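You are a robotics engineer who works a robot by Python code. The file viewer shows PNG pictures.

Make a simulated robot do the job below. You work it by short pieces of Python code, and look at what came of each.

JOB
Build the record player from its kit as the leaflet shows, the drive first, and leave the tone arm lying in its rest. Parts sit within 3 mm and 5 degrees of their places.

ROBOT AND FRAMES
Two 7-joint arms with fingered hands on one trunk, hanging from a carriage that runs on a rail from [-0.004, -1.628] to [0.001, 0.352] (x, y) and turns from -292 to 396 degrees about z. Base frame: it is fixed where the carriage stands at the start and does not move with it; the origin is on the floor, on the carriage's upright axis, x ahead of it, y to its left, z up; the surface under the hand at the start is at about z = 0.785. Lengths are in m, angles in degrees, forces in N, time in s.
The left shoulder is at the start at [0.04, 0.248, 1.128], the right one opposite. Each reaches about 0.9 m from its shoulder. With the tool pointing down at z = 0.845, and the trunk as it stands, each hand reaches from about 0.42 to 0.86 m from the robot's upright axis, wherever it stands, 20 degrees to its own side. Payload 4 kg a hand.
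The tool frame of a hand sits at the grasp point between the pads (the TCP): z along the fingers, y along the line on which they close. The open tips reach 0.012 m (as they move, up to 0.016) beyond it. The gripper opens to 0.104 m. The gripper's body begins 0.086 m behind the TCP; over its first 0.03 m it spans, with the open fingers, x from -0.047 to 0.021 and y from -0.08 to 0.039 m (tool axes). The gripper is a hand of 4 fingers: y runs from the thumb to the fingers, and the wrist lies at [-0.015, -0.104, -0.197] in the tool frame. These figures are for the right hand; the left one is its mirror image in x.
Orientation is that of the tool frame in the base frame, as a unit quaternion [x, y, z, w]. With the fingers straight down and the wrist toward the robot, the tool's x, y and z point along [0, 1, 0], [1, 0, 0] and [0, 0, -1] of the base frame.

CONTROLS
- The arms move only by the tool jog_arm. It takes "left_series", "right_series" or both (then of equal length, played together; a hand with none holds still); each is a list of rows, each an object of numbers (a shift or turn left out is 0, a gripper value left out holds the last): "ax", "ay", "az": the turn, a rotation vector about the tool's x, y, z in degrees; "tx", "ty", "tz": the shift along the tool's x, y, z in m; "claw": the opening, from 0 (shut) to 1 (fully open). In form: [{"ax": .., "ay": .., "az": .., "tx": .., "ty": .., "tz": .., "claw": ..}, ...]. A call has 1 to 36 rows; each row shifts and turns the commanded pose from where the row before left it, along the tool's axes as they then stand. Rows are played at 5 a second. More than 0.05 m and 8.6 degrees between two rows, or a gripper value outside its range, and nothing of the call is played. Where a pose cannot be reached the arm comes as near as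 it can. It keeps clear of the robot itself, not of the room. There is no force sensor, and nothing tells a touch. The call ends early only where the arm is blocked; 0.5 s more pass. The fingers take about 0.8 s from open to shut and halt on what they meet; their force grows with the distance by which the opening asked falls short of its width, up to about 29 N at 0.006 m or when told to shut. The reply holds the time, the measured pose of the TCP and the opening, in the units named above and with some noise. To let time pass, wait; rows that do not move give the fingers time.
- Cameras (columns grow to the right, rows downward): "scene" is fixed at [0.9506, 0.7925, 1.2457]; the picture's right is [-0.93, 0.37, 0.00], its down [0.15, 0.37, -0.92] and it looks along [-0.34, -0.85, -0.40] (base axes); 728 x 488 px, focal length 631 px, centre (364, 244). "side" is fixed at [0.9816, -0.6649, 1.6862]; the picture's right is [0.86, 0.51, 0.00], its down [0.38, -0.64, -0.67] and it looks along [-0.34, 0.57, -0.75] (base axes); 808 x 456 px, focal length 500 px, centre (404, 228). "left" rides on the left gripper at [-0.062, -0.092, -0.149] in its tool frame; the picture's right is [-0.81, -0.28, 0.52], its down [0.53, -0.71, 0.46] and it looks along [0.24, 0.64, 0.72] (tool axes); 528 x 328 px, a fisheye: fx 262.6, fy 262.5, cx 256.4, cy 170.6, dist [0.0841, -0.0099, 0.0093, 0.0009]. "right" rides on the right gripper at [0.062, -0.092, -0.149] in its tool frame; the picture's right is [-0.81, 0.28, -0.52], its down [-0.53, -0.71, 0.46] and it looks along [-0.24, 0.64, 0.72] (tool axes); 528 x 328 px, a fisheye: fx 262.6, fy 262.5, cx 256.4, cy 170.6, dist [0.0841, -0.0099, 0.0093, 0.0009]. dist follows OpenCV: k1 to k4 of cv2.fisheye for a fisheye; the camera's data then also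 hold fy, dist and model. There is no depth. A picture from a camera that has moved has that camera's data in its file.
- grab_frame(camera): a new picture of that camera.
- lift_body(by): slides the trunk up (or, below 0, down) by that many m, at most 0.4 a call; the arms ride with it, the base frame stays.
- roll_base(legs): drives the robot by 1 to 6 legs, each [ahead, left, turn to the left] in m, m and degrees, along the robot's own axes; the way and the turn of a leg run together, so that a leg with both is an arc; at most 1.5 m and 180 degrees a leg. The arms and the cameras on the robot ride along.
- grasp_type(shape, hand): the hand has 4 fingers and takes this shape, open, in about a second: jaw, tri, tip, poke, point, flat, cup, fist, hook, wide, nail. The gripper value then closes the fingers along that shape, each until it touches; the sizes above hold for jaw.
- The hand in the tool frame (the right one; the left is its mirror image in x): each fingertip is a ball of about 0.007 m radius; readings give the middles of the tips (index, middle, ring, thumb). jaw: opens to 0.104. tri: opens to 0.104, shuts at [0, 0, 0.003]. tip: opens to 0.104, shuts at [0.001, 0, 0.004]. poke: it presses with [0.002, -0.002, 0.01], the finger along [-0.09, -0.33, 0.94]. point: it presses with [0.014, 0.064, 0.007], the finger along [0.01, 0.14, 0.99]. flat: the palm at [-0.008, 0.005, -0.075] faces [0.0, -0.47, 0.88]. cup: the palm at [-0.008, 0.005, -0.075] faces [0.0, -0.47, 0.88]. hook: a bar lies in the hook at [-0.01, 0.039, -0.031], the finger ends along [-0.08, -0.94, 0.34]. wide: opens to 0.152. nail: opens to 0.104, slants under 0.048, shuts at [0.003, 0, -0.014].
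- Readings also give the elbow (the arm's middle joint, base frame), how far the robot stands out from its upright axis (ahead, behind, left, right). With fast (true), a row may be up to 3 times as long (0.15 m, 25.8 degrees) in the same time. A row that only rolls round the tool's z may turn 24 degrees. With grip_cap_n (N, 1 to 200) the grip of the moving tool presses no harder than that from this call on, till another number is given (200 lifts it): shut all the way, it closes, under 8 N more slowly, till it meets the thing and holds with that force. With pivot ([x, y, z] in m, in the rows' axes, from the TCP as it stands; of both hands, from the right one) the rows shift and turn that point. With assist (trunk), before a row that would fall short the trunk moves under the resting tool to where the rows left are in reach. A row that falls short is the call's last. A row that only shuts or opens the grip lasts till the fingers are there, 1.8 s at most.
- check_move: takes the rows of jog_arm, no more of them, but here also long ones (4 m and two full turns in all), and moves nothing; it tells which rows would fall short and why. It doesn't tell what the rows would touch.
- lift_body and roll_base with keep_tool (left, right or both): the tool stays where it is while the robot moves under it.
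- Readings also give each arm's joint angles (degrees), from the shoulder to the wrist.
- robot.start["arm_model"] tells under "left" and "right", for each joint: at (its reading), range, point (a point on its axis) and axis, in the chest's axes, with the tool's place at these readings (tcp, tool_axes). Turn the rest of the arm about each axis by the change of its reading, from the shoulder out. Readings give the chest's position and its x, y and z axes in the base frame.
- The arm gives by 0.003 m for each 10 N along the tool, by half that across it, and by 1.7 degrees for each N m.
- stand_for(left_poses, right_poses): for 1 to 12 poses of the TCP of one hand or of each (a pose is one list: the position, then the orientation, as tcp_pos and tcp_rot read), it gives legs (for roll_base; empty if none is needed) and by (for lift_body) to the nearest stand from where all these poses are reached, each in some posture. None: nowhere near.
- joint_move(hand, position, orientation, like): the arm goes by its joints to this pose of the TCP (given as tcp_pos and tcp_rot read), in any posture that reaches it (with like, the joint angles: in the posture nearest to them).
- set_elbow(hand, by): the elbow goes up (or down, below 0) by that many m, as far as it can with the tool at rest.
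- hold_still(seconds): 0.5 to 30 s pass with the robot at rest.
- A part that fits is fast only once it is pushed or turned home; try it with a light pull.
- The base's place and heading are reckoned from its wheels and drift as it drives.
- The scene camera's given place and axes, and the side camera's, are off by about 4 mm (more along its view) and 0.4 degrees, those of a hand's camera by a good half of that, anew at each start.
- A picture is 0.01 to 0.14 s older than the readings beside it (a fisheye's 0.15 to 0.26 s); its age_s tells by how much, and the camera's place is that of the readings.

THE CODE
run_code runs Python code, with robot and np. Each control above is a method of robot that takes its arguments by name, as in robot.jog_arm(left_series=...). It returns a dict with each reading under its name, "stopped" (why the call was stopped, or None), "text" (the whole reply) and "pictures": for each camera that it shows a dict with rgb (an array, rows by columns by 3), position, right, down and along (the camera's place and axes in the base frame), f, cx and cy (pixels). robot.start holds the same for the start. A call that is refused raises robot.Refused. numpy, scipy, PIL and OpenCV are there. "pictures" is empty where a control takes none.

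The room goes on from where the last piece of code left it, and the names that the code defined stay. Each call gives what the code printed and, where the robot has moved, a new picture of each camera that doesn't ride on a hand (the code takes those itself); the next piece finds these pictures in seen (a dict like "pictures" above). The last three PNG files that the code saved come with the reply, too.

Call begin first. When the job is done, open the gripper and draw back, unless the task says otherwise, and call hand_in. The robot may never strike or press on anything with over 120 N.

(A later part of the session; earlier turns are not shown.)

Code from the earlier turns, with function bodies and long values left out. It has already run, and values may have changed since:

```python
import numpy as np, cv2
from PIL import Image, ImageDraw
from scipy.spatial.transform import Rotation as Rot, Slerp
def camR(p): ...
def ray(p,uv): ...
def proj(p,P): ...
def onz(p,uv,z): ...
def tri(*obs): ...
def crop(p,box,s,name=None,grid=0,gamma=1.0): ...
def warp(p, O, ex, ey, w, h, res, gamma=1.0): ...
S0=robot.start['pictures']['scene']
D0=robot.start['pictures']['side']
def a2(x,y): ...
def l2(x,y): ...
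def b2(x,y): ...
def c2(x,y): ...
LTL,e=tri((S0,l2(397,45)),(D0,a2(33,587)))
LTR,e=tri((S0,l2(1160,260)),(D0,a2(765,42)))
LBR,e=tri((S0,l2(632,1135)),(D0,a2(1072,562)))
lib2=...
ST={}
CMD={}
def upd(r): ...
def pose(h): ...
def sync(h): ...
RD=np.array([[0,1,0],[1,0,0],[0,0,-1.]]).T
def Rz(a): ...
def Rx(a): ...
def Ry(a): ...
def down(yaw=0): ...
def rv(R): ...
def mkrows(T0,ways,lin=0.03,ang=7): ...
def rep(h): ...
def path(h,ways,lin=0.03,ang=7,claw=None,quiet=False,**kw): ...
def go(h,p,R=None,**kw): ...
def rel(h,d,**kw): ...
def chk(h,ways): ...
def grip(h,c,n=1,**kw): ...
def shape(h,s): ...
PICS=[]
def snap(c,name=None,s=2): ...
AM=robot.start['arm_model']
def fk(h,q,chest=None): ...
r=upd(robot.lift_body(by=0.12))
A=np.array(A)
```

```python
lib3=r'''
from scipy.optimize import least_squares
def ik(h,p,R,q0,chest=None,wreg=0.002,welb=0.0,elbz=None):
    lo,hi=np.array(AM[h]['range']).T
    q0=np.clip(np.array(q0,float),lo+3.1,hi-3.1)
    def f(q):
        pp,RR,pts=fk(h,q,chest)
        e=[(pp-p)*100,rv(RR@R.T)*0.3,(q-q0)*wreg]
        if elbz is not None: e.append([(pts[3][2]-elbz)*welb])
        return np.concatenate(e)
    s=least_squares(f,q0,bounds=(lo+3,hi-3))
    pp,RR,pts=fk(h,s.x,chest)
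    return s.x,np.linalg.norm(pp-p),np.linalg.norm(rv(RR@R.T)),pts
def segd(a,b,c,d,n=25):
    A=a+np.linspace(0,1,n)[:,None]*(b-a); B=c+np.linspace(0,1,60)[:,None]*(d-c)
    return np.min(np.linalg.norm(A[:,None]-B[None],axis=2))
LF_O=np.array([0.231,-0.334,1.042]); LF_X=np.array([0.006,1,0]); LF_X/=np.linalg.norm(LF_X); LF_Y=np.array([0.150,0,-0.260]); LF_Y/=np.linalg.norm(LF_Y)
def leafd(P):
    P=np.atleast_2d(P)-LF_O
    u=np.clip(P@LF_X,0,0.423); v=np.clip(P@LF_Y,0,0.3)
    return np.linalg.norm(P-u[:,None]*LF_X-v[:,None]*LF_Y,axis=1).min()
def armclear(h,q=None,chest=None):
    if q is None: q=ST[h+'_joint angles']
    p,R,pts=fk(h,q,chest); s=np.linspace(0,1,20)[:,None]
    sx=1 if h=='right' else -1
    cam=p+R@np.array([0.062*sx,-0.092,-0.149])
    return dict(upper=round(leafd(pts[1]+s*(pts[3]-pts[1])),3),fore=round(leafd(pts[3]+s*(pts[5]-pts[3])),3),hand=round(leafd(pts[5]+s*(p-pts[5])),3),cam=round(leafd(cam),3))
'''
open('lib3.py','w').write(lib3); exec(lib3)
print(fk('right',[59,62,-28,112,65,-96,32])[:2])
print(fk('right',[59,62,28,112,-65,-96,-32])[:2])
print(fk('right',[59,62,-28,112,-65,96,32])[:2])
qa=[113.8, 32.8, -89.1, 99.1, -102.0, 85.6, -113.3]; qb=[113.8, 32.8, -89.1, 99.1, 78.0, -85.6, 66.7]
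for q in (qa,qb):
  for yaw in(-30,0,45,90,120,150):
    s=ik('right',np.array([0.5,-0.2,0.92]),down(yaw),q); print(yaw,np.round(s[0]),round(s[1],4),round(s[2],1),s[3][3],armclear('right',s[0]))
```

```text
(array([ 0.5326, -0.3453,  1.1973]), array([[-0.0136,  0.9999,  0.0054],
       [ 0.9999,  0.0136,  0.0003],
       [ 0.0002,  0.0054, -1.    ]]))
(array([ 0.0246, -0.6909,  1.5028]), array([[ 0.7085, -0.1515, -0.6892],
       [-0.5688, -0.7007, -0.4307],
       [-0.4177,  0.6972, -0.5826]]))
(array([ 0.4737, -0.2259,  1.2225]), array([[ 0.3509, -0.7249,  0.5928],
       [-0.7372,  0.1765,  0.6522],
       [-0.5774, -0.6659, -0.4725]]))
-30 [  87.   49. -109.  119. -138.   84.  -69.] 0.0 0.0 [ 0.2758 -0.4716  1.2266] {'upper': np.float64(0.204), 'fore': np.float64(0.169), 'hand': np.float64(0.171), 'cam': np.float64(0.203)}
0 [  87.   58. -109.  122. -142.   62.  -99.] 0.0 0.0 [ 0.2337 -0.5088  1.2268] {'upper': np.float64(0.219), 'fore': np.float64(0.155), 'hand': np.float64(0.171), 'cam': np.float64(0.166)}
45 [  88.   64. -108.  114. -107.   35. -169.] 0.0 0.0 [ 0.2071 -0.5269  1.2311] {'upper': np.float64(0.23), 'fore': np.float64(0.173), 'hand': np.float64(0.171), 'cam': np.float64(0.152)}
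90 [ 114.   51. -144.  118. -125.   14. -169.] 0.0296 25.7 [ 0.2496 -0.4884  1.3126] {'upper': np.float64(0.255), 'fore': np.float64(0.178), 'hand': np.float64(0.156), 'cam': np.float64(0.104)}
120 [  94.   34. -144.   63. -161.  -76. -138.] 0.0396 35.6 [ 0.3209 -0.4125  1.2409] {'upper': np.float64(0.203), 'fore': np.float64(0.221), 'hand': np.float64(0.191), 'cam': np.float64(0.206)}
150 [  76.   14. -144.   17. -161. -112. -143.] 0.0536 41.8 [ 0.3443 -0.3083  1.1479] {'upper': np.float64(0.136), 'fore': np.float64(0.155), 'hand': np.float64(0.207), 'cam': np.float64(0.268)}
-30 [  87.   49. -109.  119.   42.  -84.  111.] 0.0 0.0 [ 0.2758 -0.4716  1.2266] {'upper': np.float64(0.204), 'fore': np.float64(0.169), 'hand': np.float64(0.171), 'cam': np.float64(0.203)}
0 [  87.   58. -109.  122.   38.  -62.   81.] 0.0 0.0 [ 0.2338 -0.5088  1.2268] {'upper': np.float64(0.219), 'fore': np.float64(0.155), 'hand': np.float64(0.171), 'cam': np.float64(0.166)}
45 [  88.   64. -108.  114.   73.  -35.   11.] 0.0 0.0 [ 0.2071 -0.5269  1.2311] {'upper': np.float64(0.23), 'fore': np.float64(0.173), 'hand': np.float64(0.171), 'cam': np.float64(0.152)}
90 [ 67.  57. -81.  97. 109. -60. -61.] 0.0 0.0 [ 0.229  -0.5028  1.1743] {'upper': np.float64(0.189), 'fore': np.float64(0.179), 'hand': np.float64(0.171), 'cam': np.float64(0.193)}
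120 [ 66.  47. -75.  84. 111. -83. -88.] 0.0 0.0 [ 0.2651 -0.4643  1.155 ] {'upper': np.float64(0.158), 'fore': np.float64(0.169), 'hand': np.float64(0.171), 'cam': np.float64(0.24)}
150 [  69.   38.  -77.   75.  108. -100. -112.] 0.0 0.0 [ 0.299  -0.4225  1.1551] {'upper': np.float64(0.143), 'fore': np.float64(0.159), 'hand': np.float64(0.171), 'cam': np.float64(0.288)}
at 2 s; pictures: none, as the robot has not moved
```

```python
def jm(h,p,R,like):
    q=ik(h,np.array(p),R,like)[0]
    r=upd(robot.joint_move(hand=h,position=[float(v) for v in p],orientation=[float(v) for v in Rot.from_matrix(R).as_quat()],like=[float(v) for v in q]))
    CMD[h]=(np.array(p,float),R); print(r['stopped']); rep(h)
jm('right',[0.55,-0.22,1.2],down(60),[70,55,-75,100,90,-60,-20])
print(armclear('right'))
chk('right',[([0.5,-0.2,1.05],down(120)),([0.47,-0.2,0.92],down(120))])
```

```text
None
right p [ 0.5497 -0.2205  1.1997] err mm [-0.3 -0.5 -0.3] rot [ 0.1  0.2 -0. ] w 0.1038 elb [0.2513, -0.5005, 1.2501] J [86.3, 55.3, -62.0, 95.8, 102.5, -80.0, -18.3] chz 1.2473
{'upper': np.float64(0.225), 'fore': np.float64(0.265), 'hand': np.float64(0.355), 'cam': np.float64(0.378)}
every row is in reach
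right fingertips at the last pose, as now bent (base frame): [[0.436, -0.153, 0.917], [0.45, -0.143, 0.916], [0.465, -0.135, 0.92], [0.499, -0.251, 0.918]]
at 8 s; pictures: scene, side
```

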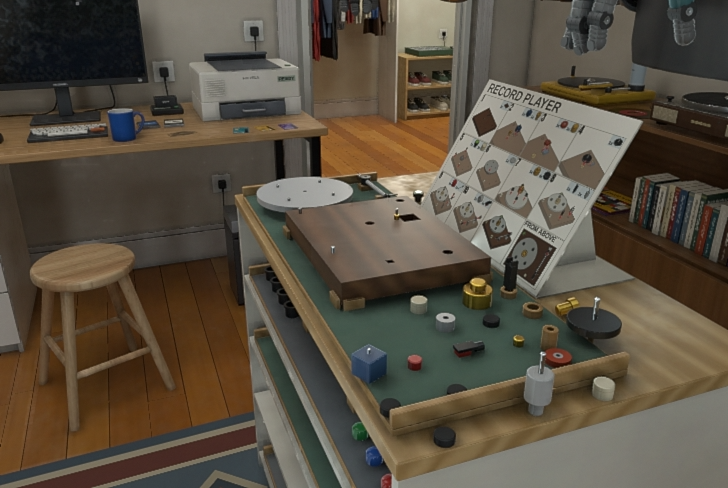

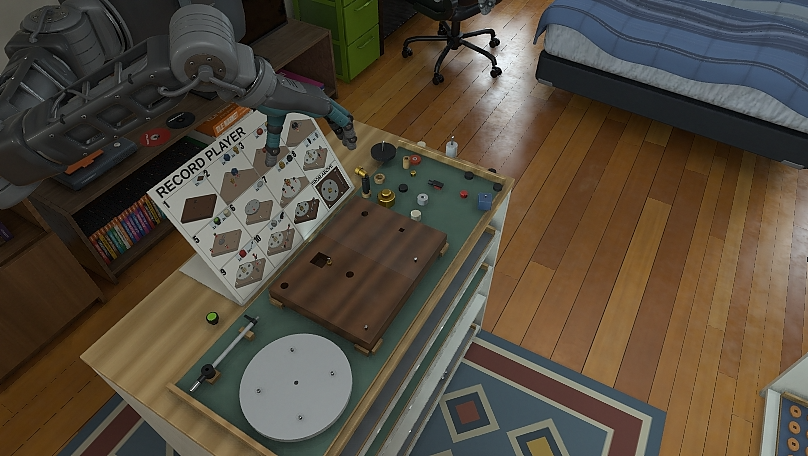

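```python
go('right',[0.5,-0.2,1.05],down(120)); print(armclear('right'))
go('right',[0.46,-0.2,0.93],down(120)); print(armclear('right'))
p=snap('right','a.png')
Image.fromarray(warp(p,LF_O,LF_X,LF_Y,0.423,0.3,0.0003)).save('b.png')
```

```text
right p [ 0.5006 -0.2003  1.0477] err mm [ 0.6 -0.3 -2.3] rot [ 0.1 -0.2  0.1] w 0.1038 elb [0.2723, -0.4681, 1.1824] J [71.3, 47.4, -64.3, 88.7, 113.7, -94.6, -77.8] chz 1.249
{'upper': np.float64(0.179), 'fore': np.float64(0.2), 'hand': np.float64(0.236), 'cam': np.float64(0.304)}
right p [ 0.4596 -0.2008  0.9292] err mm [-0.4 -0.8 -0.8] rot [-0.1 -0.1  0. ] w 0.1038 elb [0.2331, -0.4851, 1.1458] J [59.2, 52.1, -68.0, 95.5, 108.0, -82.8, -82.8] chz 1.2484
{'upper': np.float64(0.165), 'fore': np.float64(0.161), 'hand': np.float64(0.141), 'cam': np.float64(0.208)}
at 11 s; pictures: scene, side, a.png, b.png
```

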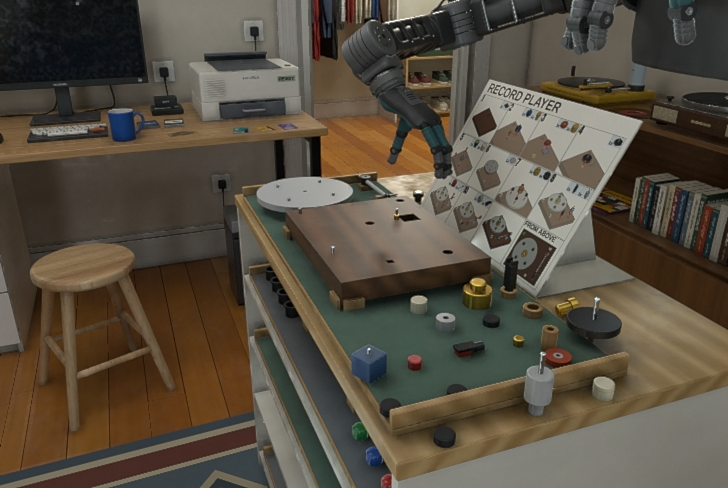

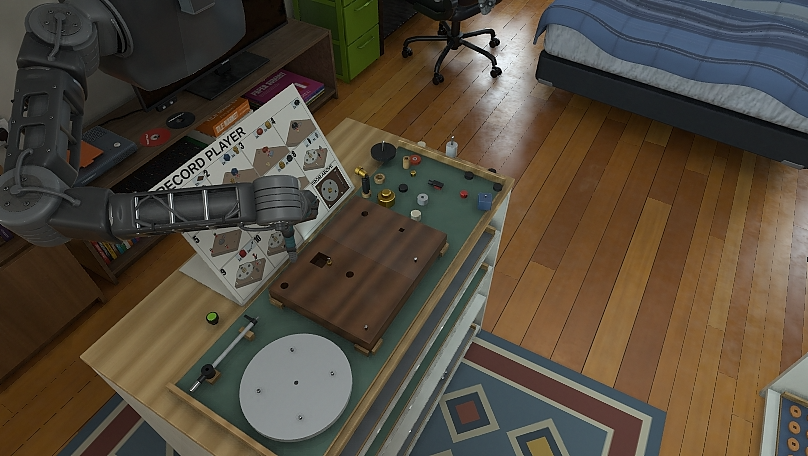

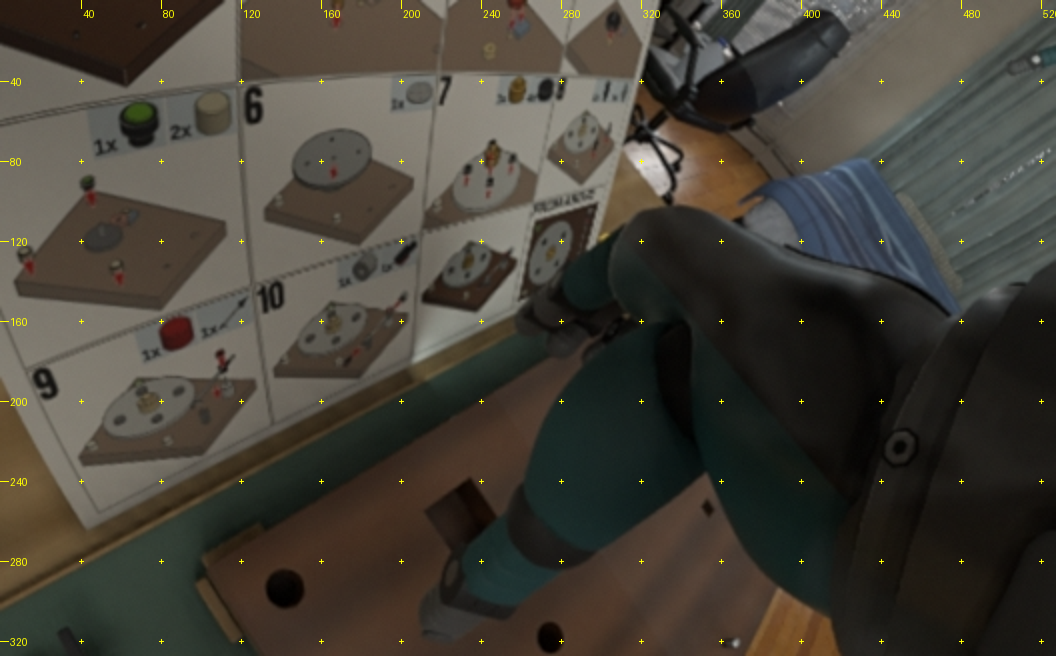

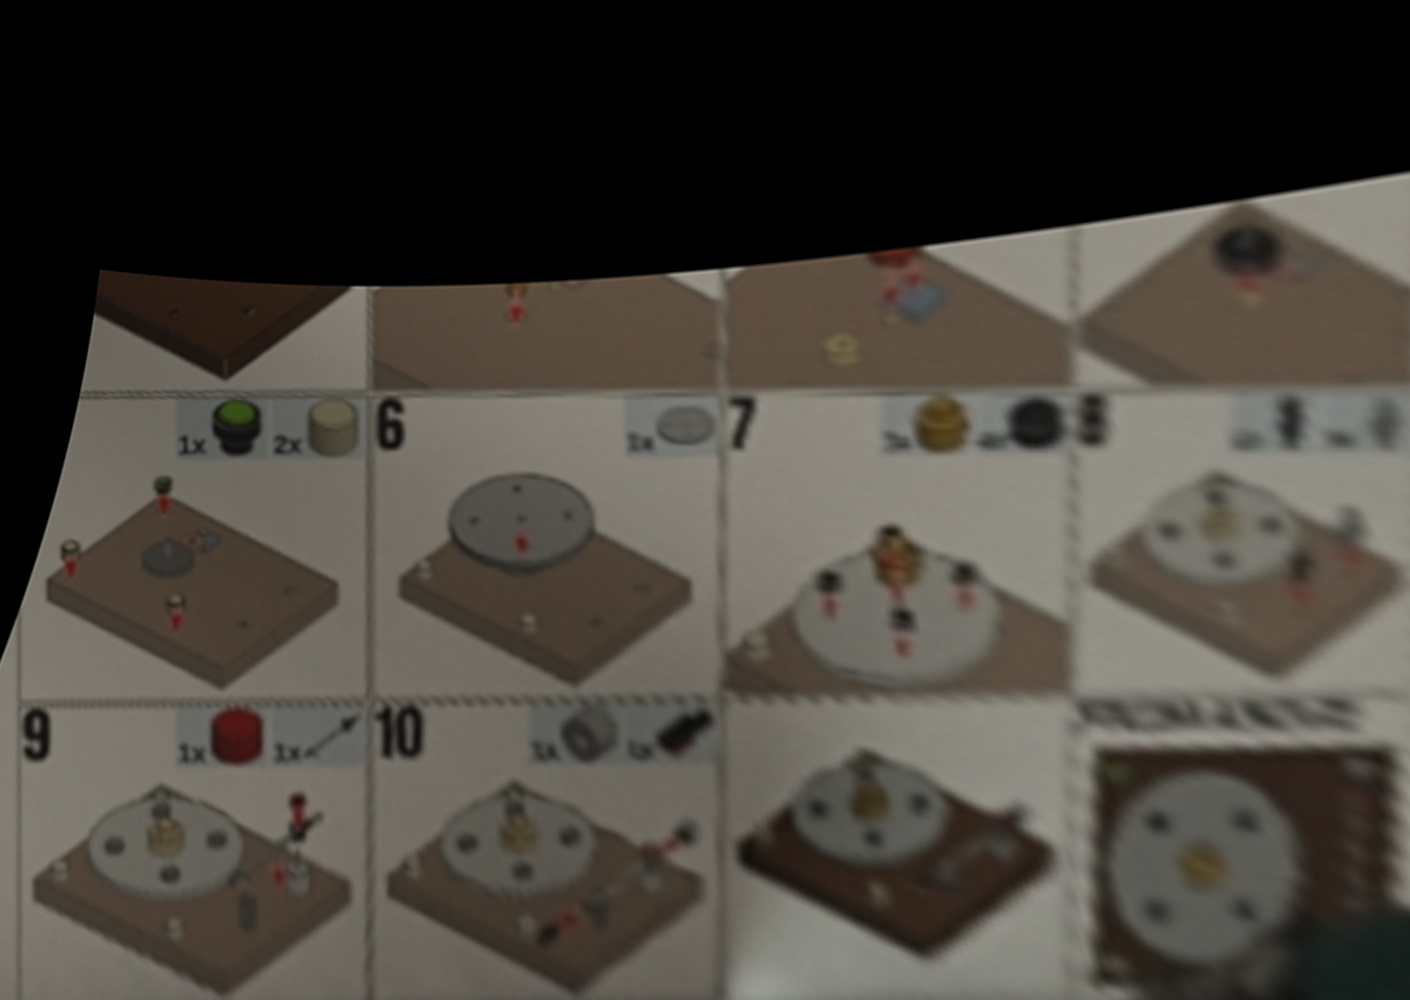

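```python
def pre(h,p,R):
    s=ik(h,np.array(p),R,ST[h+'_joint angles']); c=armclear(h,s[0]); print('pre',np.round(s[0]),round(s[1],4),round(s[2],1),{k:float(v) for k,v in c.items()}); return s
LP=[]
for P in ([0.41,-0.17,1.02],[0.40,-0.05,1.02],[0.40,0.04,1.02],[0.44,0.06,0.92],[0.43,-0.04,0.89]):
    pre('right',P,down(120))
go('right',[0.41,-0.15,1.02],down(120)); print(armclear('right')); LP.append(snap('right'))
go('right',[0.40,-0.03,1.02],down(120)); print(armclear('right')); LP.append(snap('right'))
Image.fromarray(warp(LP[0],LF_O,LF_X,LF_Y,0.25,0.13,0.0002,0.7)).save('a.png')
Image.fromarray(warp(LP[1],LF_O+LF_X*0.17,LF_X,LF_Y,0.25,0.2,0.0002,0.7)).save('b.png')
```

```text
pre [ 64.  56. -64. 110. 113. -85. -69.] 0.0 0.0 {'upper': 0.188, 'fore': 0.186, 'hand': 0.143, 'cam': 0.213}
pre [ 67.  40. -69. 109. 106. -80. -55.] 0.0 0.0 {'upper': 0.146, 'fore': 0.158, 'hand': 0.134, 'cam': 0.204}
pre [ 70.  25. -72. 102. 101. -77. -48.] 0.0 0.0 {'upper': 0.135, 'fore': 0.149, 'hand': 0.133, 'cam': 0.204}
pre [ 63.  19. -76.  87.  96. -73. -60.] 0.0 0.0 {'upper': 0.104, 'fore': 0.117, 'hand': 0.118, 'cam': 0.186}
pre [ 58.  34. -74.  96.  98. -73. -67.] 0.0 0.0 {'upper': 0.099, 'fore': 0.106, 'hand': 0.095, 'cam': 0.163}
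right p [ 0.4095 -0.1498  1.0194] err mm [-0.5  0.2 -0.6] rot [-0.1 -0.3  0. ] w 0.1038 elb [0.2416, -0.4928, 1.1685] J [64.6, 53.4, -64.8, 110.7, 111.2, -83.8, -66.2] chz 1.2491
{'upper': np.float64(0.18), 'fore': np.float64(0.181), 'hand': np.float64(0.144), 'cam': np.float64(0.213)}
right p [ 0.4005 -0.0308  1.0197] err mm [ 0.5 -0.8 -0.3] rot [-0.1 -0.1  0. ] w 0.1038 elb [0.3018, -0.4166, 1.1529] J [68.1, 36.6, -69.4, 108.1, 104.5, -79.1, -53.0] chz 1.246
{'upper': np.float64(0.14), 'fore': np.float64(0.155), 'hand': np.float64(0.134), 'cam': np.float64(0.204)}
at 14 s; pictures: scene, side, a.png, b.png
```

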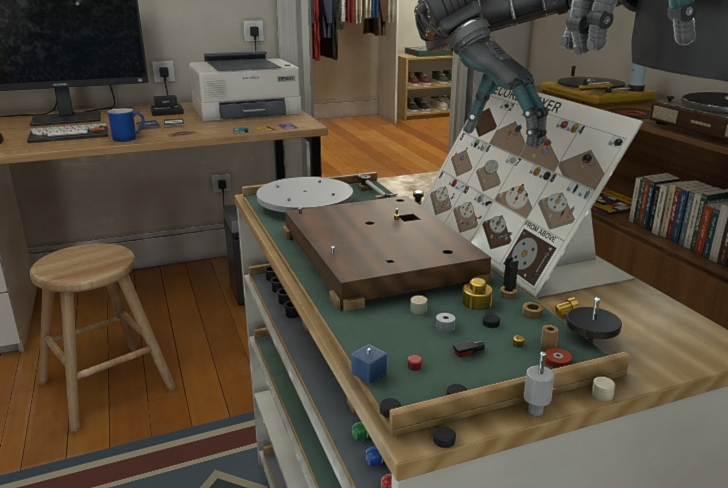

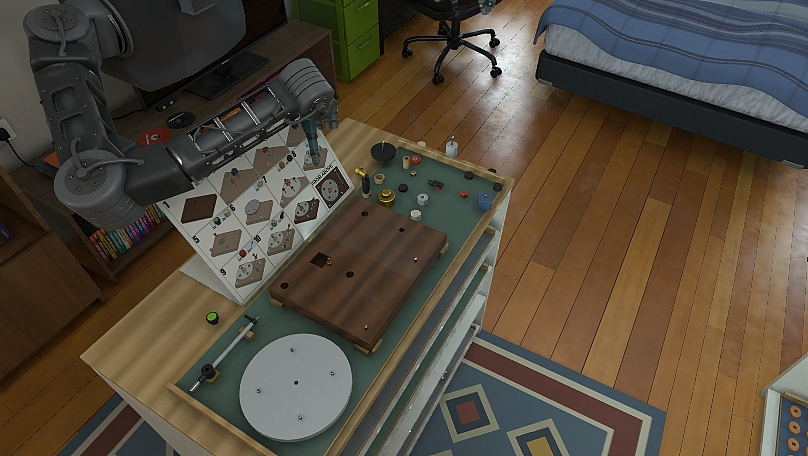

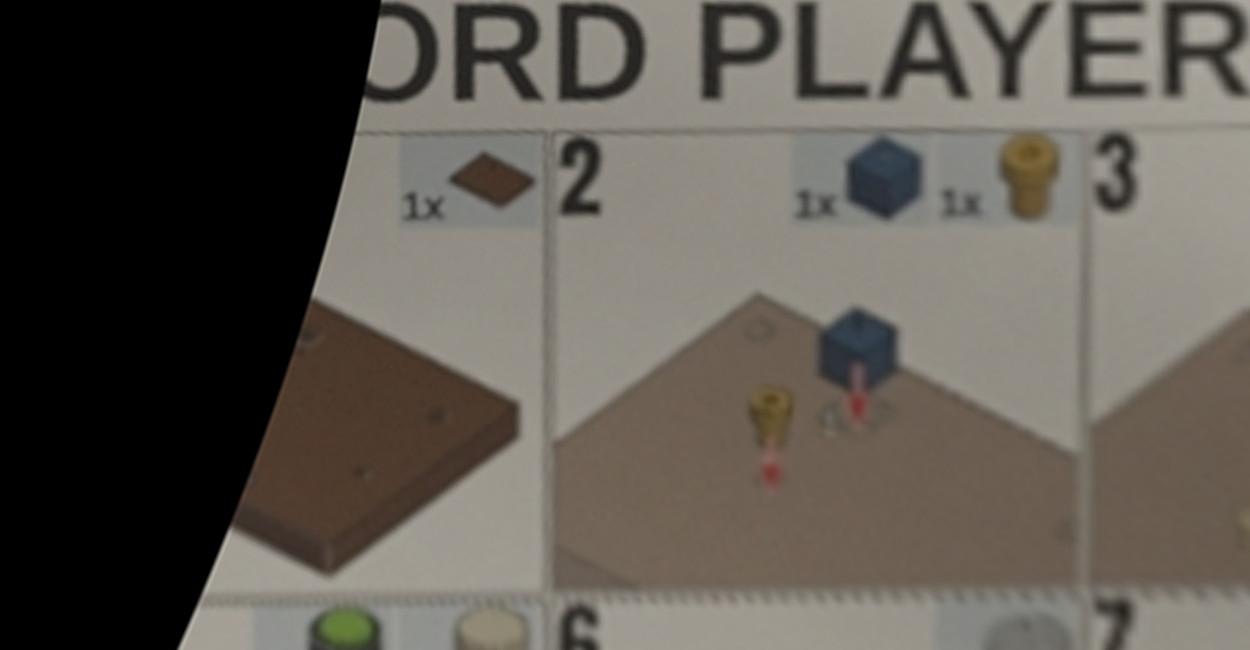

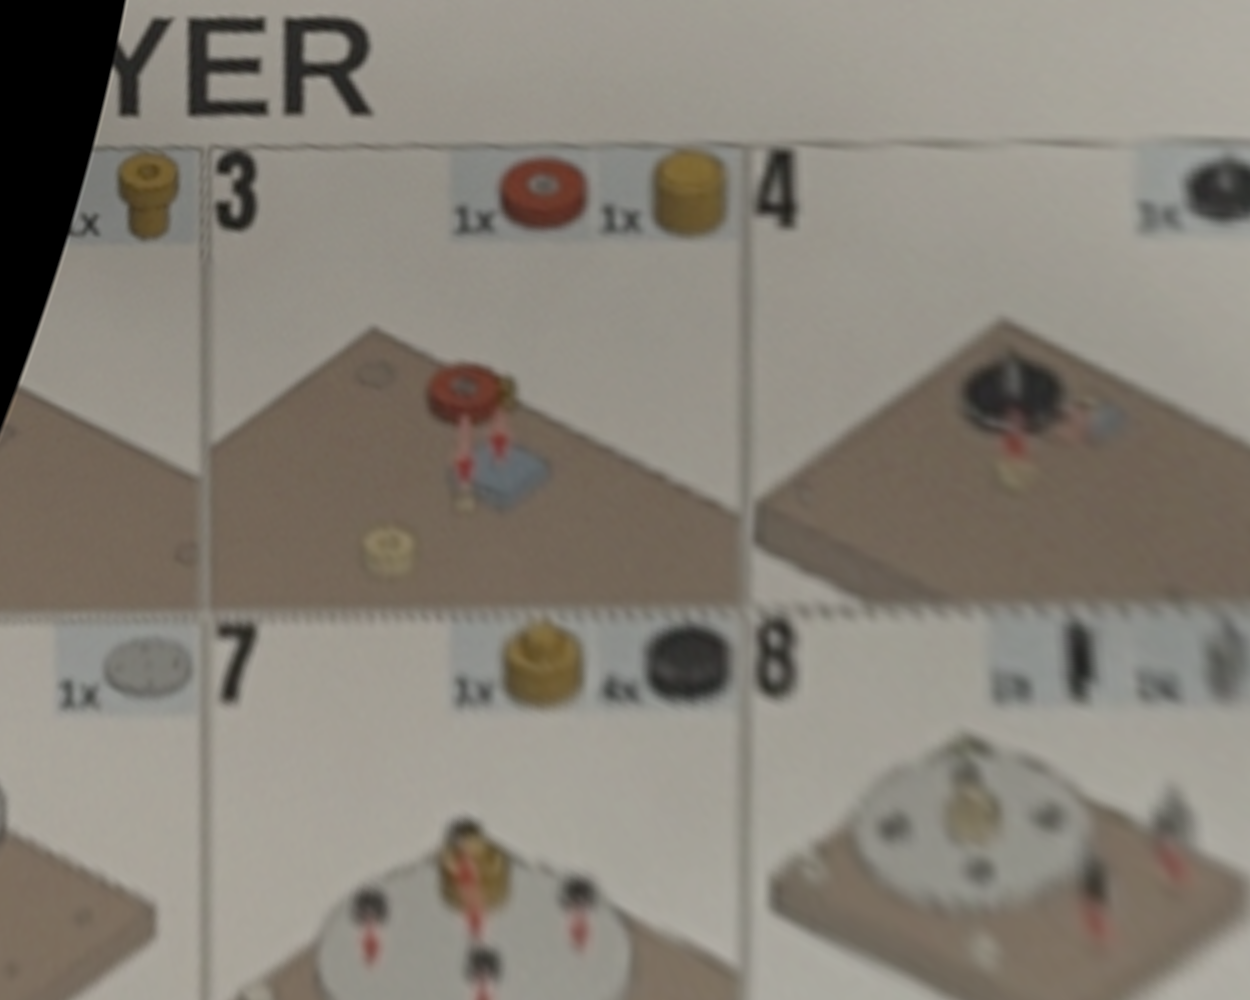

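```python
r=upd(robot.set_elbow(hand='right',by=0.08)); rep('right'); print(armclear('right'))
go('right',[0.42,0.08,0.97],down(120)); print(armclear('right')); LP.append(snap('right'))
go('right',[0.45,0.07,0.895],down(120)); print(armclear('right')); LP.append(snap('right'))
go('right',[0.44,-0.10,0.875],down(120)); print(armclear('right')); LP.append(snap('right'))
Image.fromarray(warp(LP[2],LF_O+LF_X*0.28+LF_Y*0.02,LF_X,LF_Y,0.15,0.2,0.00016,0.7)).save('a.png')
Image.fromarray(warp(LP[3],LF_O+LF_X*0.21+LF_Y*0.16,LF_X,LF_Y,0.215,0.15,0.00015,0.7)).save('b.png')
Image.fromarray(warp(LP[4],LF_O+LF_X*0.08+LF_Y*0.2,LF_X,LF_Y,0.24,0.11,0.00016,0.7)).save('c.png')
```

```text
right p [ 0.4002 -0.0312  1.0197] err mm [ 0.2 -1.2 -0.3] rot [-0.1 -0.3  0. ] w 0.1038 elb [0.3108, -0.4299, 1.2336] J [87.6, 39.3, -91.9, 108.2, 117.9, -65.4, -58.6] chz 1.2482
{'upper': np.float64(0.202), 'fore': np.float64(0.222), 'hand': np.float64(0.135), 'cam': np.float64(0.205)}
right p [0.4189 0.0809 0.9697] err mm [-1.1  0.9 -0.3] rot [-0.   0.1  0. ] w 0.1038 elb [0.3548, -0.3267, 1.2088] J [83.4, 19.4, -94.5, 91.9, 113.9, -60.1, -56.7] chz 1.2487
{'upper': np.float64(0.182), 'fore': np.float64(0.208), 'hand': np.float64(0.125), 'cam': np.float64(0.193)}
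right p [0.4478 0.0724 0.8947] err mm [-2.2  2.4 -0.3] rot [ 0.   0.  -0.1] w 0.1038 elb [0.3497, -0.3129, 1.1722] J [75.8, 16.9, -95.9, 81.2, 112.3, -59.1, -66.8] chz 1.2504
{'upper': np.float64(0.153), 'fore': np.float64(0.173), 'hand': np.float64(0.112), 'cam': np.float64(0.18)}
right p [ 0.4377 -0.0992  0.8746] err mm [-2.3  0.8 -0.4] rot [ 0.1 -0.1 -0.1] w 0.1038 elb [0.2896, -0.4438, 1.178] J [74.6, 42.4, -97.1, 95.5, 114.5, -61.6, -79.2] chz 1.2486
{'upper': np.float64(0.164), 'fore': np.float64(0.162), 'hand': np.float64(0.095), 'cam': np.float64(0.162)}
at 19 s; pictures: scene, side, a.png, b.png, c.png
```

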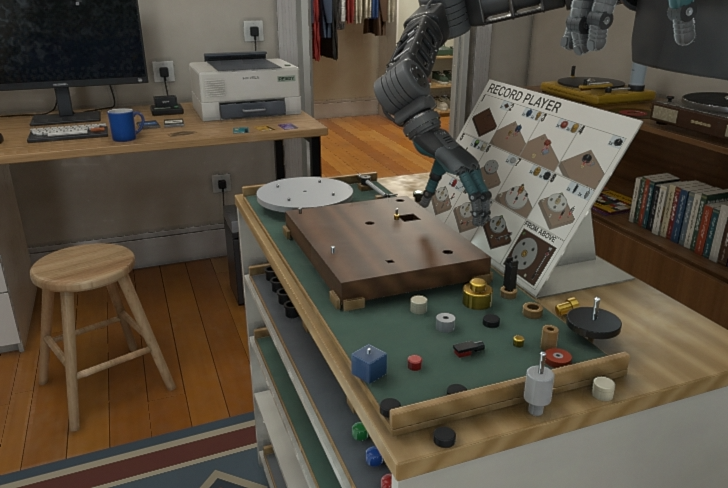

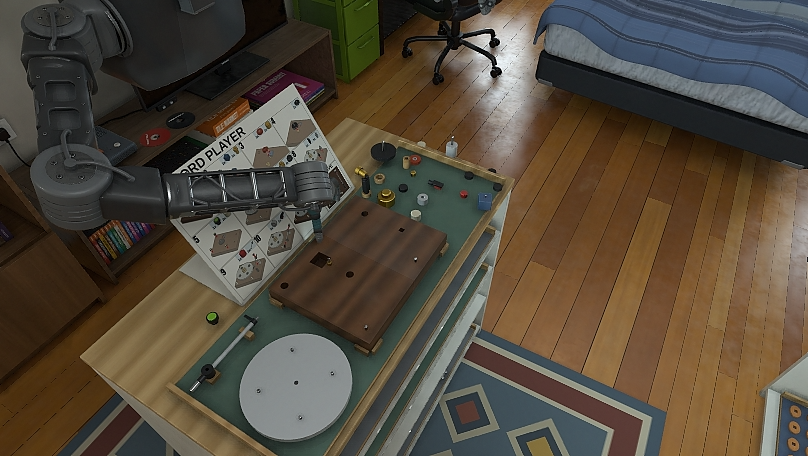

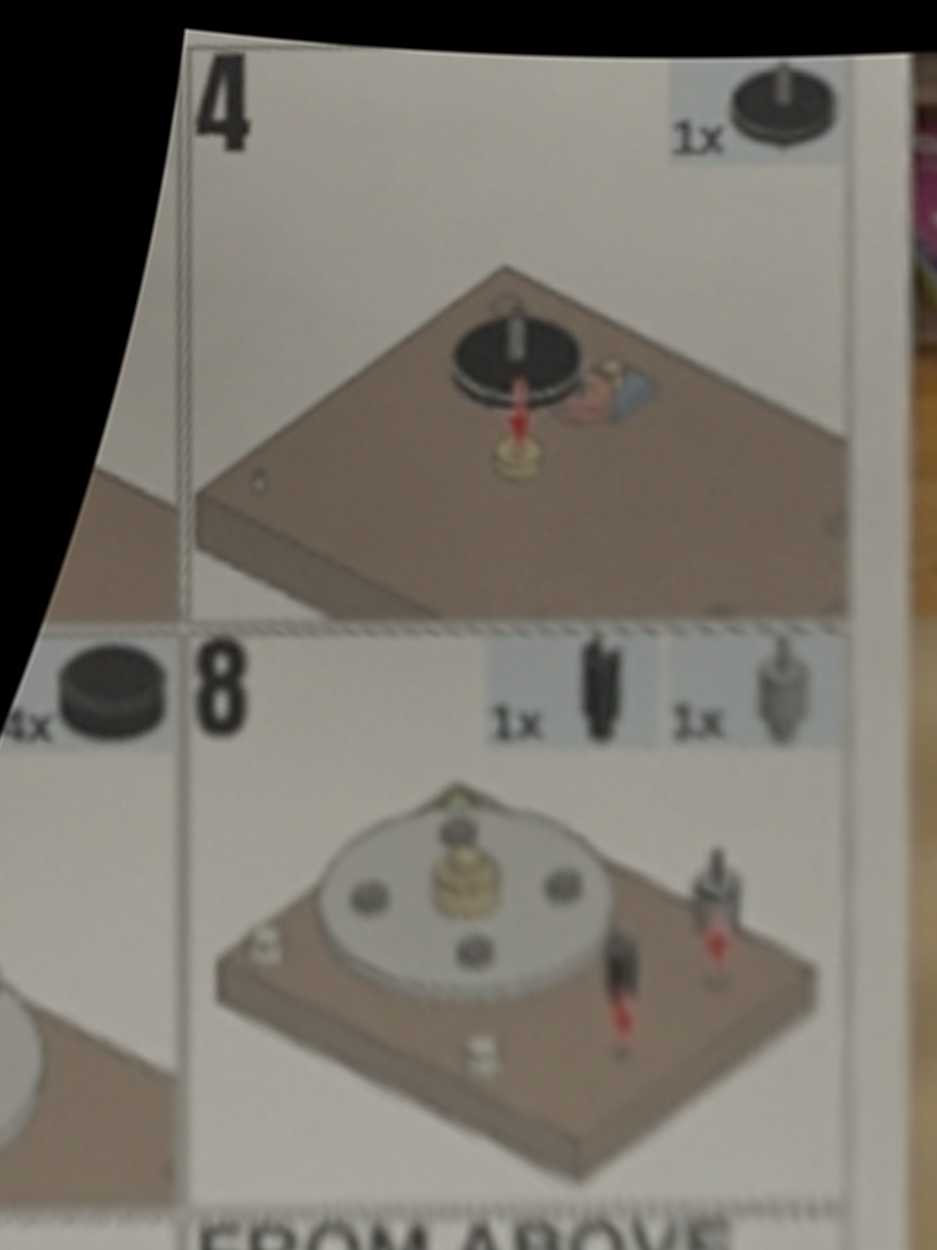

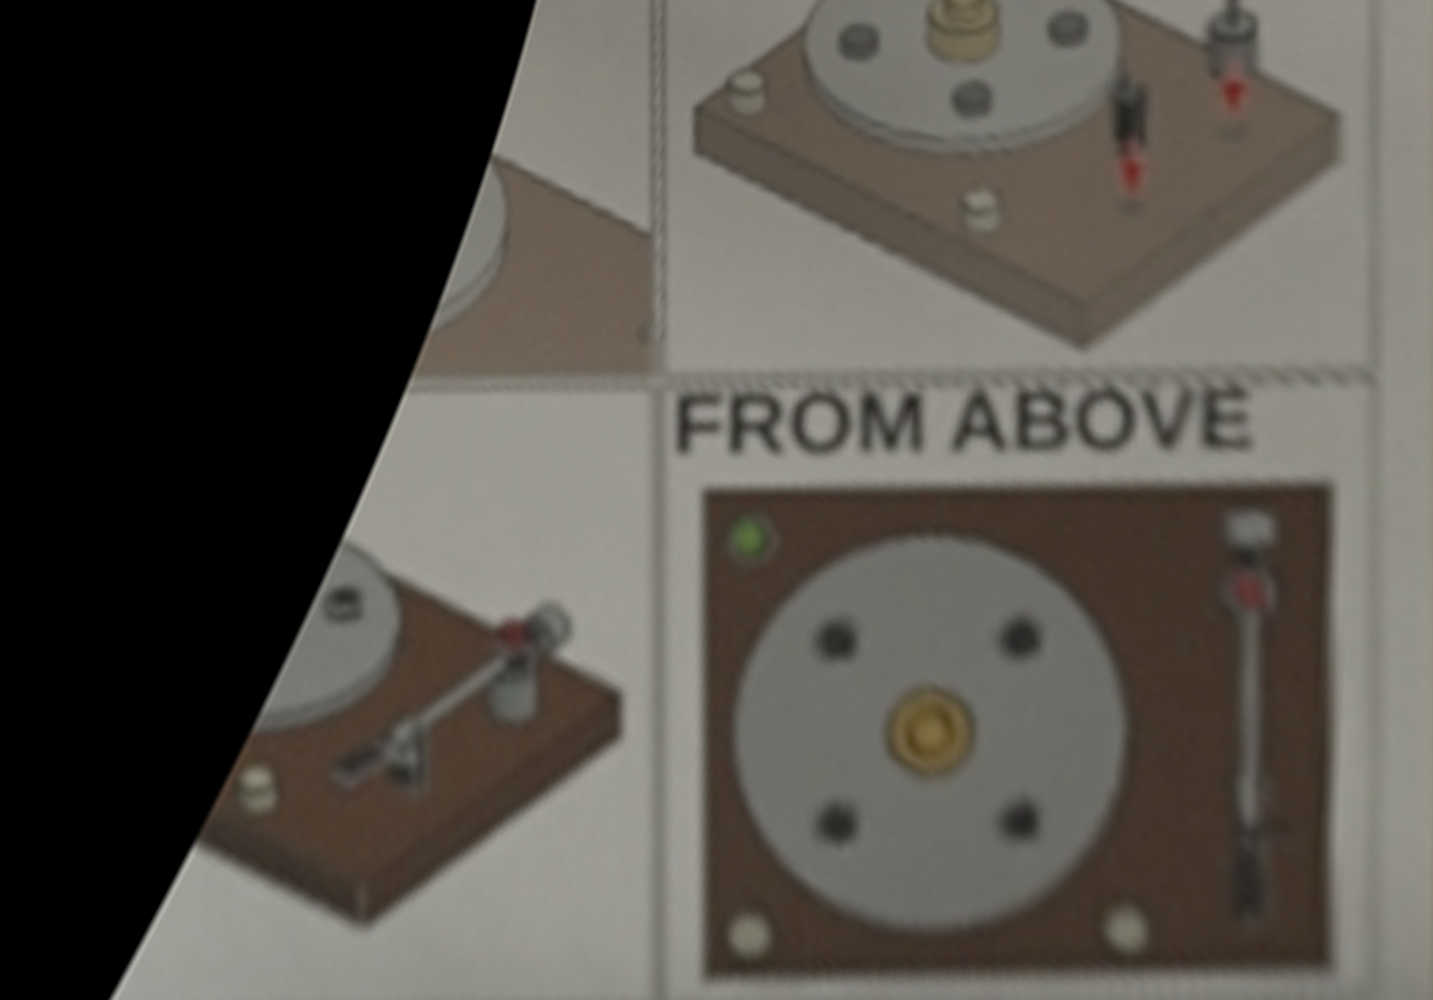

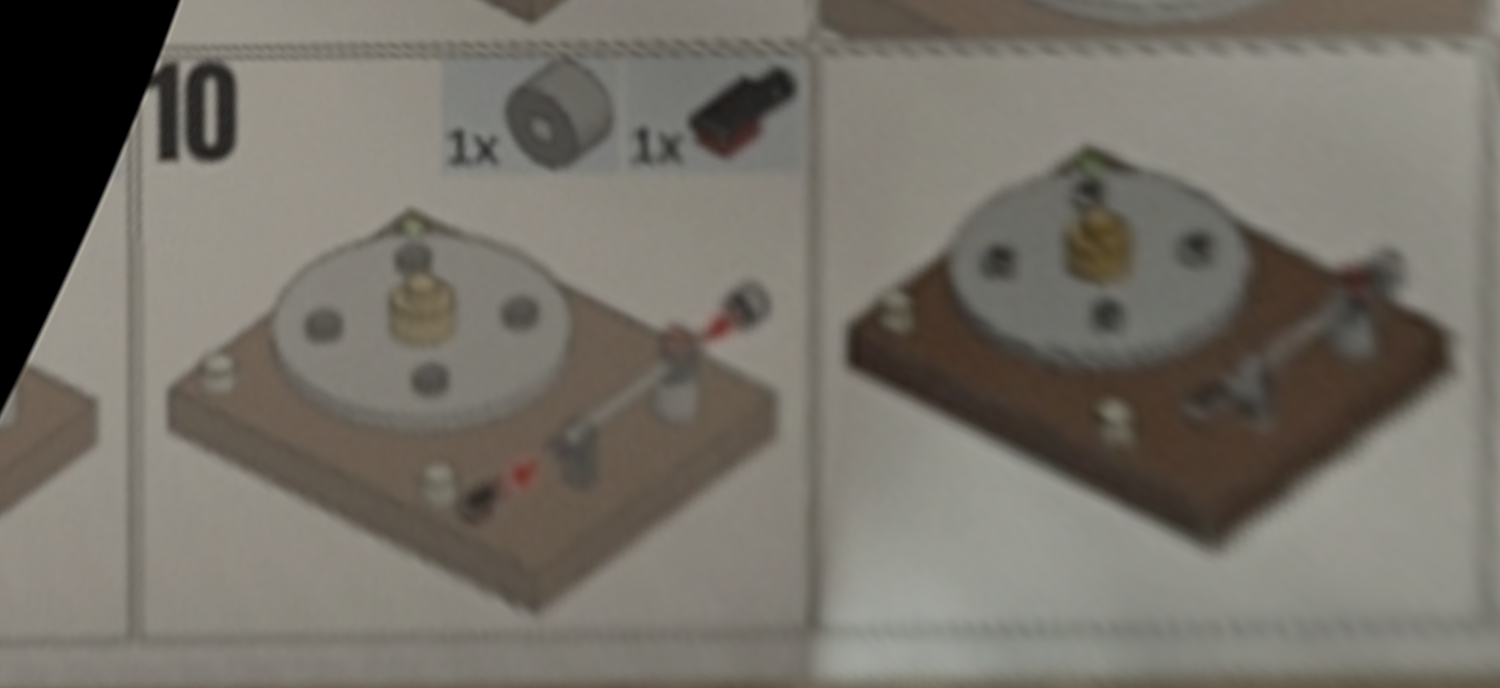

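```python
go('right',[0.52,-0.15,0.95],down(110))
A=[]
for i in range(14):
    upd(robot.hold_still(seconds=0.5)); p=snap('right')
    f=fk('right',ST['right_joint angles'],(np.array([0,0,1.2484]),np.eye(3)))
    pp,RR=pose('right')
    A.append(np.r_[(pp-CMD['right'][0])*1000,rv(RR@CMD['right'][1].T),(f[0]-CMD['right'][0])*1000,(RR.T@(p['position']-pp))*1000,np.array(ST['chest position'])*1000])
A=np.array(A); print(np.round(A,2)); print(A.mean(0)); print(A.std(0))
```

```text
right p [ 0.52   -0.1499  0.9505] err mm [0.  0.1 0.5] rot [ 0.   0.  -0.1] w 0.1038 elb [0.2898, -0.4494, 1.2053] J [81.0, 44.0, -92.3, 85.3, 120.7, -69.7, -77.8] chz 1.2476
[[  -0.2     0.3     0.2     0.      0.      0.04   -0.47    0.49    1.22   60.87  -91.91 -147.9     0.7     0.9  1247.6 ]
 [  -0.3     0.3     0.2     0.      0.      0.04   -0.47    0.49    1.22   60.78  -91.94 -147.9     0.7     0.9  1247.6 ]
 [  -0.2     0.3     0.2     0.      0.      0.04   -0.47    0.49    1.22   60.87  -91.91 -147.9     0.7     0.9  1247.6 ]
 [  -0.2     0.2     0.2     0.      0.      0.04   -0.47    0.49    1.22   60.84  -91.81 -147.9     0.7     0.9  1247.6 ]
 [  -0.2     0.2     0.2     0.      0.      0.04   -0.47    0.49    1.22   60.84  -91.81 -147.9     0.7     0.9  1247.6 ]
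 [  -0.2     0.2     0.2     0.      0.      0.04   -0.47    0.49    1.22   60.84  -91.81 -147.9     0.7     0.9  1247.6 ]
 [  -0.2     0.2     0.2     0.      0.      0.04   -0.47    0.49    1.22   60.84  -91.81 -147.9     0.7     0.9  1247.6 ]
 [  -0.2     0.2     0.2     0.      0.      0.04   -0.47    0.49    1.22   60.84  -91.81 -147.9     0.7     0.9  1247.6 ]
 [  -0.2     0.2     0.2     0.      0.      0.04   -0.47    0.49    1.22   60.84  -91.81 -147.9     0.7     0.9  1247.6 ]
 [  -0.2     0.2     0.2     0.      0.      0.04   -0.47    0.49    1.22   60.84  -91.81 -147.9     0.7     0.9  1247.6 ]
 [  -0.2     0.2     0.2     0.      0.      0.04   -0.47    0.49    1.22   60.84  -91.81 -147.9     0.7     0.9  1247.6 ]
 [  -0.2     0.2     0.2     0.      0.      0.04   -0.47    0.49    1.22   60.84  -91.81 -147.9     0.7     0.9  1247.6 ]
 [  -0.2     0.2     0.2     0.      0.      0.04   -0.47    0.49    1.22   60.84  -91.81 -147.9     0.7     0.9  1247.6 ]
 [  -0.2     0.3     0.2     0.      0.      0.04   -0.47    0.49    1.22   60.87  -91.91 -147.9     0.7     0.9  1247.6 ]]
[  -0.2071    0.2286    0.2       0.        0.        0.0359   -0.4708    0.4854    1.2219   60.841   -91.8424 -147.9       0.7       0.9    1247.6   ]
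[0.0258 0.0452 0.     0.     0.     0.     0.     0.     0.     0.0223 0.047  0.     0.     0.     0.    ]
at 28 s; pictures: scene, side
```

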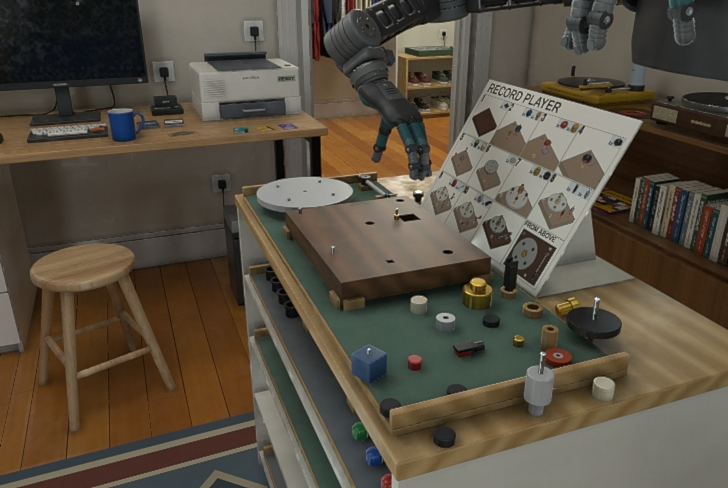

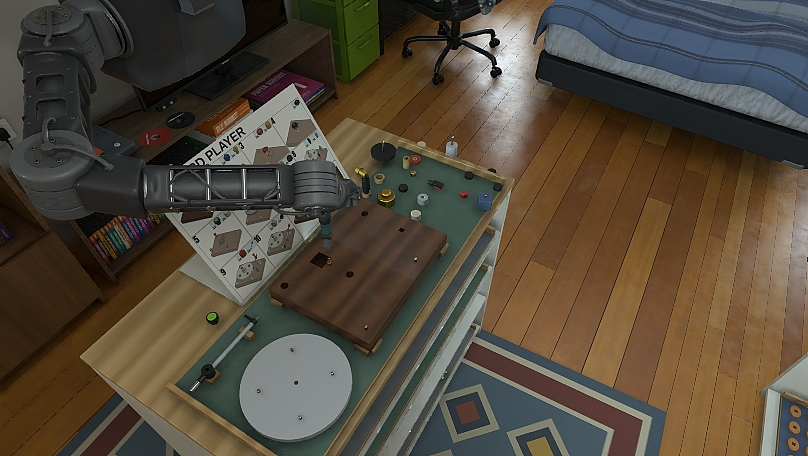

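```python
cm=[[0.41,-0.15,1.02],[0.40,-0.03,1.02],[0.42,0.08,0.97],[0.45,0.07,0.895],[0.44,-0.10,0.875]]
for p,c in zip(LP,cm):
    R=down(120); st=p['st']
    f=fk('right',st['right_joint angles'],(np.array([0,0,1.2484]),np.eye(3)))
    print('cam-cmd',np.round(R.T@(p['position']-c)*1000,1),'tcp-cmd',np.round(R.T@(np.array(st['right_tcp_pos'])-c)*1000,1),'fk-cmd',np.round(R.T@(f[0]-c)*1000,1),'along',R.T@p['along'],st['chest position'])
for i in range(6):
    rel('right',[0,0,0.002*(-1)**i],quiet=True); p=snap('right'); c,R=CMD['right']; st=p['st']
    f=fk('right',st['right_joint angles'],(np.array([0,0,1.2484]),np.eye(3)))
    print('cam-cmd',np.round(R.T@(p['position']-c)*1000,1),'tcp-cmd',np.round(R.T@(np.array(st['right_tcp_pos'])-c)*1000,1),'fk-cmd',np.round(R.T@(f[0]-c)*1000,1),'along',R.T@p['along'],st['chest position'])
```

```text
cam-cmd [  61.7  -92.  -148.4] tcp-cmd [0.3 0.4 0.6] fk-cmd [-0.2  0.9  0.6] along [-0.2467  0.6423  0.7257] [0.0009, 0.0001, 1.2491]
cam-cmd [  61.2  -91.9 -149.3] tcp-cmd [-0.  -0.9  0.3] fk-cmd [-0.6 -0.2 -1.9] along [-0.2444  0.6434  0.7254] [-0.0007, -0.0005, 1.246]
cam-cmd [  62.6  -90.6 -148. ] tcp-cmd [0.5 1.3 0.3] fk-cmd [0.3 1.  0.6] along [-0.2445  0.6429  0.7259] [0.0003, -0.0001, 1.2487]
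cam-cmd [  60.   -90.5 -148.7] tcp-cmd [0.7 3.2 0.3] fk-cmd [-0.1  1.9  3.3] along [-0.2443  0.6466  0.7227] [-0.0004, 0.0009, 1.2504]
cam-cmd [  63.   -91.2 -148.1] tcp-cmd [1.6 1.8 0.4] fk-cmd [0.9 0.2 0.7] along [-0.248   0.6449  0.7229] [-0.0007, 0.0004, 1.2486]
cam-cmd [  61.5  -91.7 -148.1] tcp-cmd [ 0.  -0.4  0.4] fk-cmd [ 0.7  0.1 -0.8] along [-0.2426  0.6434  0.726 ] [0.0007, 0.0009, 1.2476]
cam-cmd [  61.2  -92.1 -147.3] tcp-cmd [ 0.6  0.2 -0.5] fk-cmd [ 0.6  0.5 -0.9] along [-0.2435  0.6449  0.7244] [0.0007, 0.0009, 1.2476]
cam-cmd [  61.7  -92.3 -148. ] tcp-cmd [-0.7  0.4 -0.9] fk-cmd [ 0.7  0.4 -0.7] along [-0.2433  0.6441  0.7252] [0.0007, 0.0009, 1.2476]
cam-cmd [  61.2  -93.3 -148.3] tcp-cmd [ 0.8 -0.5  0.2] fk-cmd [ 0.7  0.8 -0.8] along [-0.2423  0.6458  0.724 ] [0.0007, 0.0009, 1.2476]
cam-cmd [  61.   -91.5 -148.5] tcp-cmd [-0.6  1.8 -0.1] fk-cmd [-0.4  1.5 -1.2] along [-0.2417  0.6444  0.7254] [0.0007, 0.0009, 1.2476]
cam-cmd [  60.1  -90.7 -149.2] tcp-cmd [-0.2 -0.4  0.4] fk-cmd [ 0.1  1.2 -1.4] along [-0.2423  0.6448  0.7249] [0.0007, 0.0009, 1.2476]
at 31 s; pictures: scene, side
```

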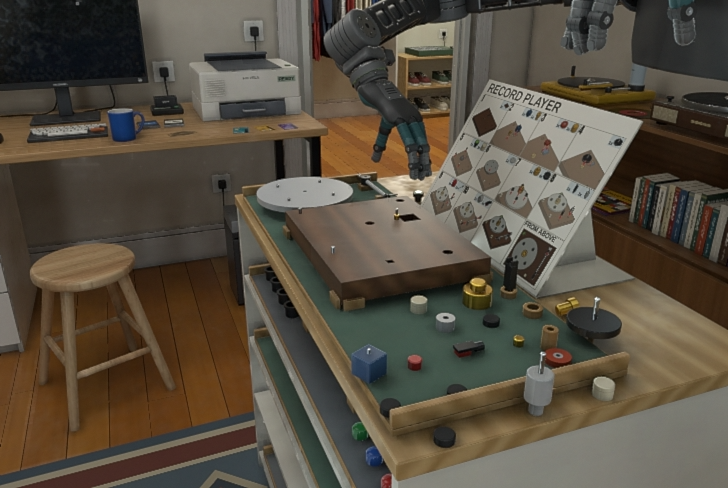

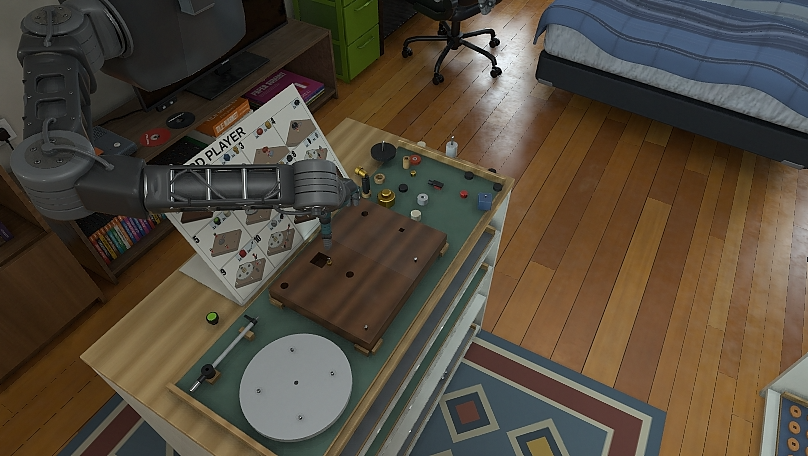

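```python
_snap=snap
def snap(c,name=None,s=2,settle=True):
    if settle and c in CMD: upd(robot.hold_still(seconds=0.5))
    p=_snap(c,name,s)
    p['cmd']={h:(CMD[h][0].copy(),CMD[h][1].copy()) for h in CMD}
    return p
SV=[]
poses=[([0.56,-0.10,0.92],100),([0.62,-0.12,0.92],80),([0.60,-0.24,0.92],80),([0.52,-0.28,0.92],100),([0.55,-0.25,0.92],45),([0.58,-0.15,0.92],30),([0.58,-0.25,0.92],0),([0.52,-0.33,0.92],0),([0.55,-0.40,0.93],-25),([0.50,-0.50,0.92],0),([0.60,-0.52,0.92],10),([0.56,-0.48,0.92],45),([0.47,-0.47,0.91],60),([0.45,-0.42,0.91],90),([0.60,-0.42,0.92],85)]
for P,y in poses: pre('right',P,down(y))
```

```text
pre [ 79.  35. -93.  76. 119. -62. -70.] 0.0 0.0 {'upper': 0.168, 'fore': 0.188, 'hand': 0.223, 'cam': 0.259}
pre [ 80.  34. -94.  69. 117. -54. -57.] 0.0 0.0 {'upper': 0.17, 'fore': 0.191, 'hand': 0.275, 'cam': 0.283}
pre [ 78.  48. -92.  73. 120. -59. -68.] 0.0 0.0 {'upper': 0.185, 'fore': 0.206, 'hand': 0.258, 'cam': 0.266}
pre [ 77.  58. -92.  84. 123. -69. -85.] 0.0 0.0 {'upper': 0.205, 'fore': 0.214, 'hand': 0.189, 'cam': 0.23}
pre [ 76.  64. -93. 102.  86. -40.  -9.] 0.0 0.0 {'upper': 0.218, 'fore': 0.191, 'hand': 0.215, 'cam': 0.195}
pre [ 63.  49. -76. 102.  56. -53.  27.] 0.0 0.0 {'upper': 0.156, 'fore': 0.148, 'hand': 0.24, 'cam': 0.219}
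pre [ 59.  57. -72. 106.  42. -63.  56.] 0.0 0.0 {'upper': 0.179, 'fore': 0.151, 'hand': 0.241, 'cam': 0.235}
pre [ 63.  75. -81. 116.  45. -53.  56.] 0.0 0.0 {'upper': 0.238, 'fore': 0.161, 'hand': 0.189, 'cam': 0.184}
pre [ 66.  73. -82. 109.  43. -64.  73.] 0.0 0.0 {'upper': 0.235, 'fore': 0.187, 'hand': 0.23, 'cam': 0.245}
pre [ 76.  90. -97. 104.  69. -36.  25.] 0.0 0.0 {'upper': 0.272, 'fore': 0.237, 'hand': 0.239, 'cam': 0.197}
pre [ 80.  73. -97.  77.  96. -36.  -9.] 0.0 0.0 {'upper': 0.24, 'fore': 0.264, 'hand': 0.319, 'cam': 0.283}
pre [ 77.  73. -94.  76. 123. -49. -59.] 0.0 0.0 {'upper': 0.24, 'fore': 0.266, 'hand': 0.267, 'cam': 0.264}
pre [ 75.  84. -96.  89. 127. -53. -74.] 0.0 0.0 {'upper': 0.262, 'fore': 0.268, 'hand': 0.196, 'cam': 0.225}
pre [ 75.  78. -94.  89. 127. -69. -93.] 0.0 0.0 {'upper': 0.25, 'fore': 0.25, 'hand': 0.151, 'cam': 0.229}
pre [ 76.  50. -88.  48. 127. -79. -96.] 0.0 0.0 {'upper': 0.187, 'fore': 0.212, 'hand': 0.273, 'cam': 0.322}
at 31 s; pictures: none, as the robot has not moved
```

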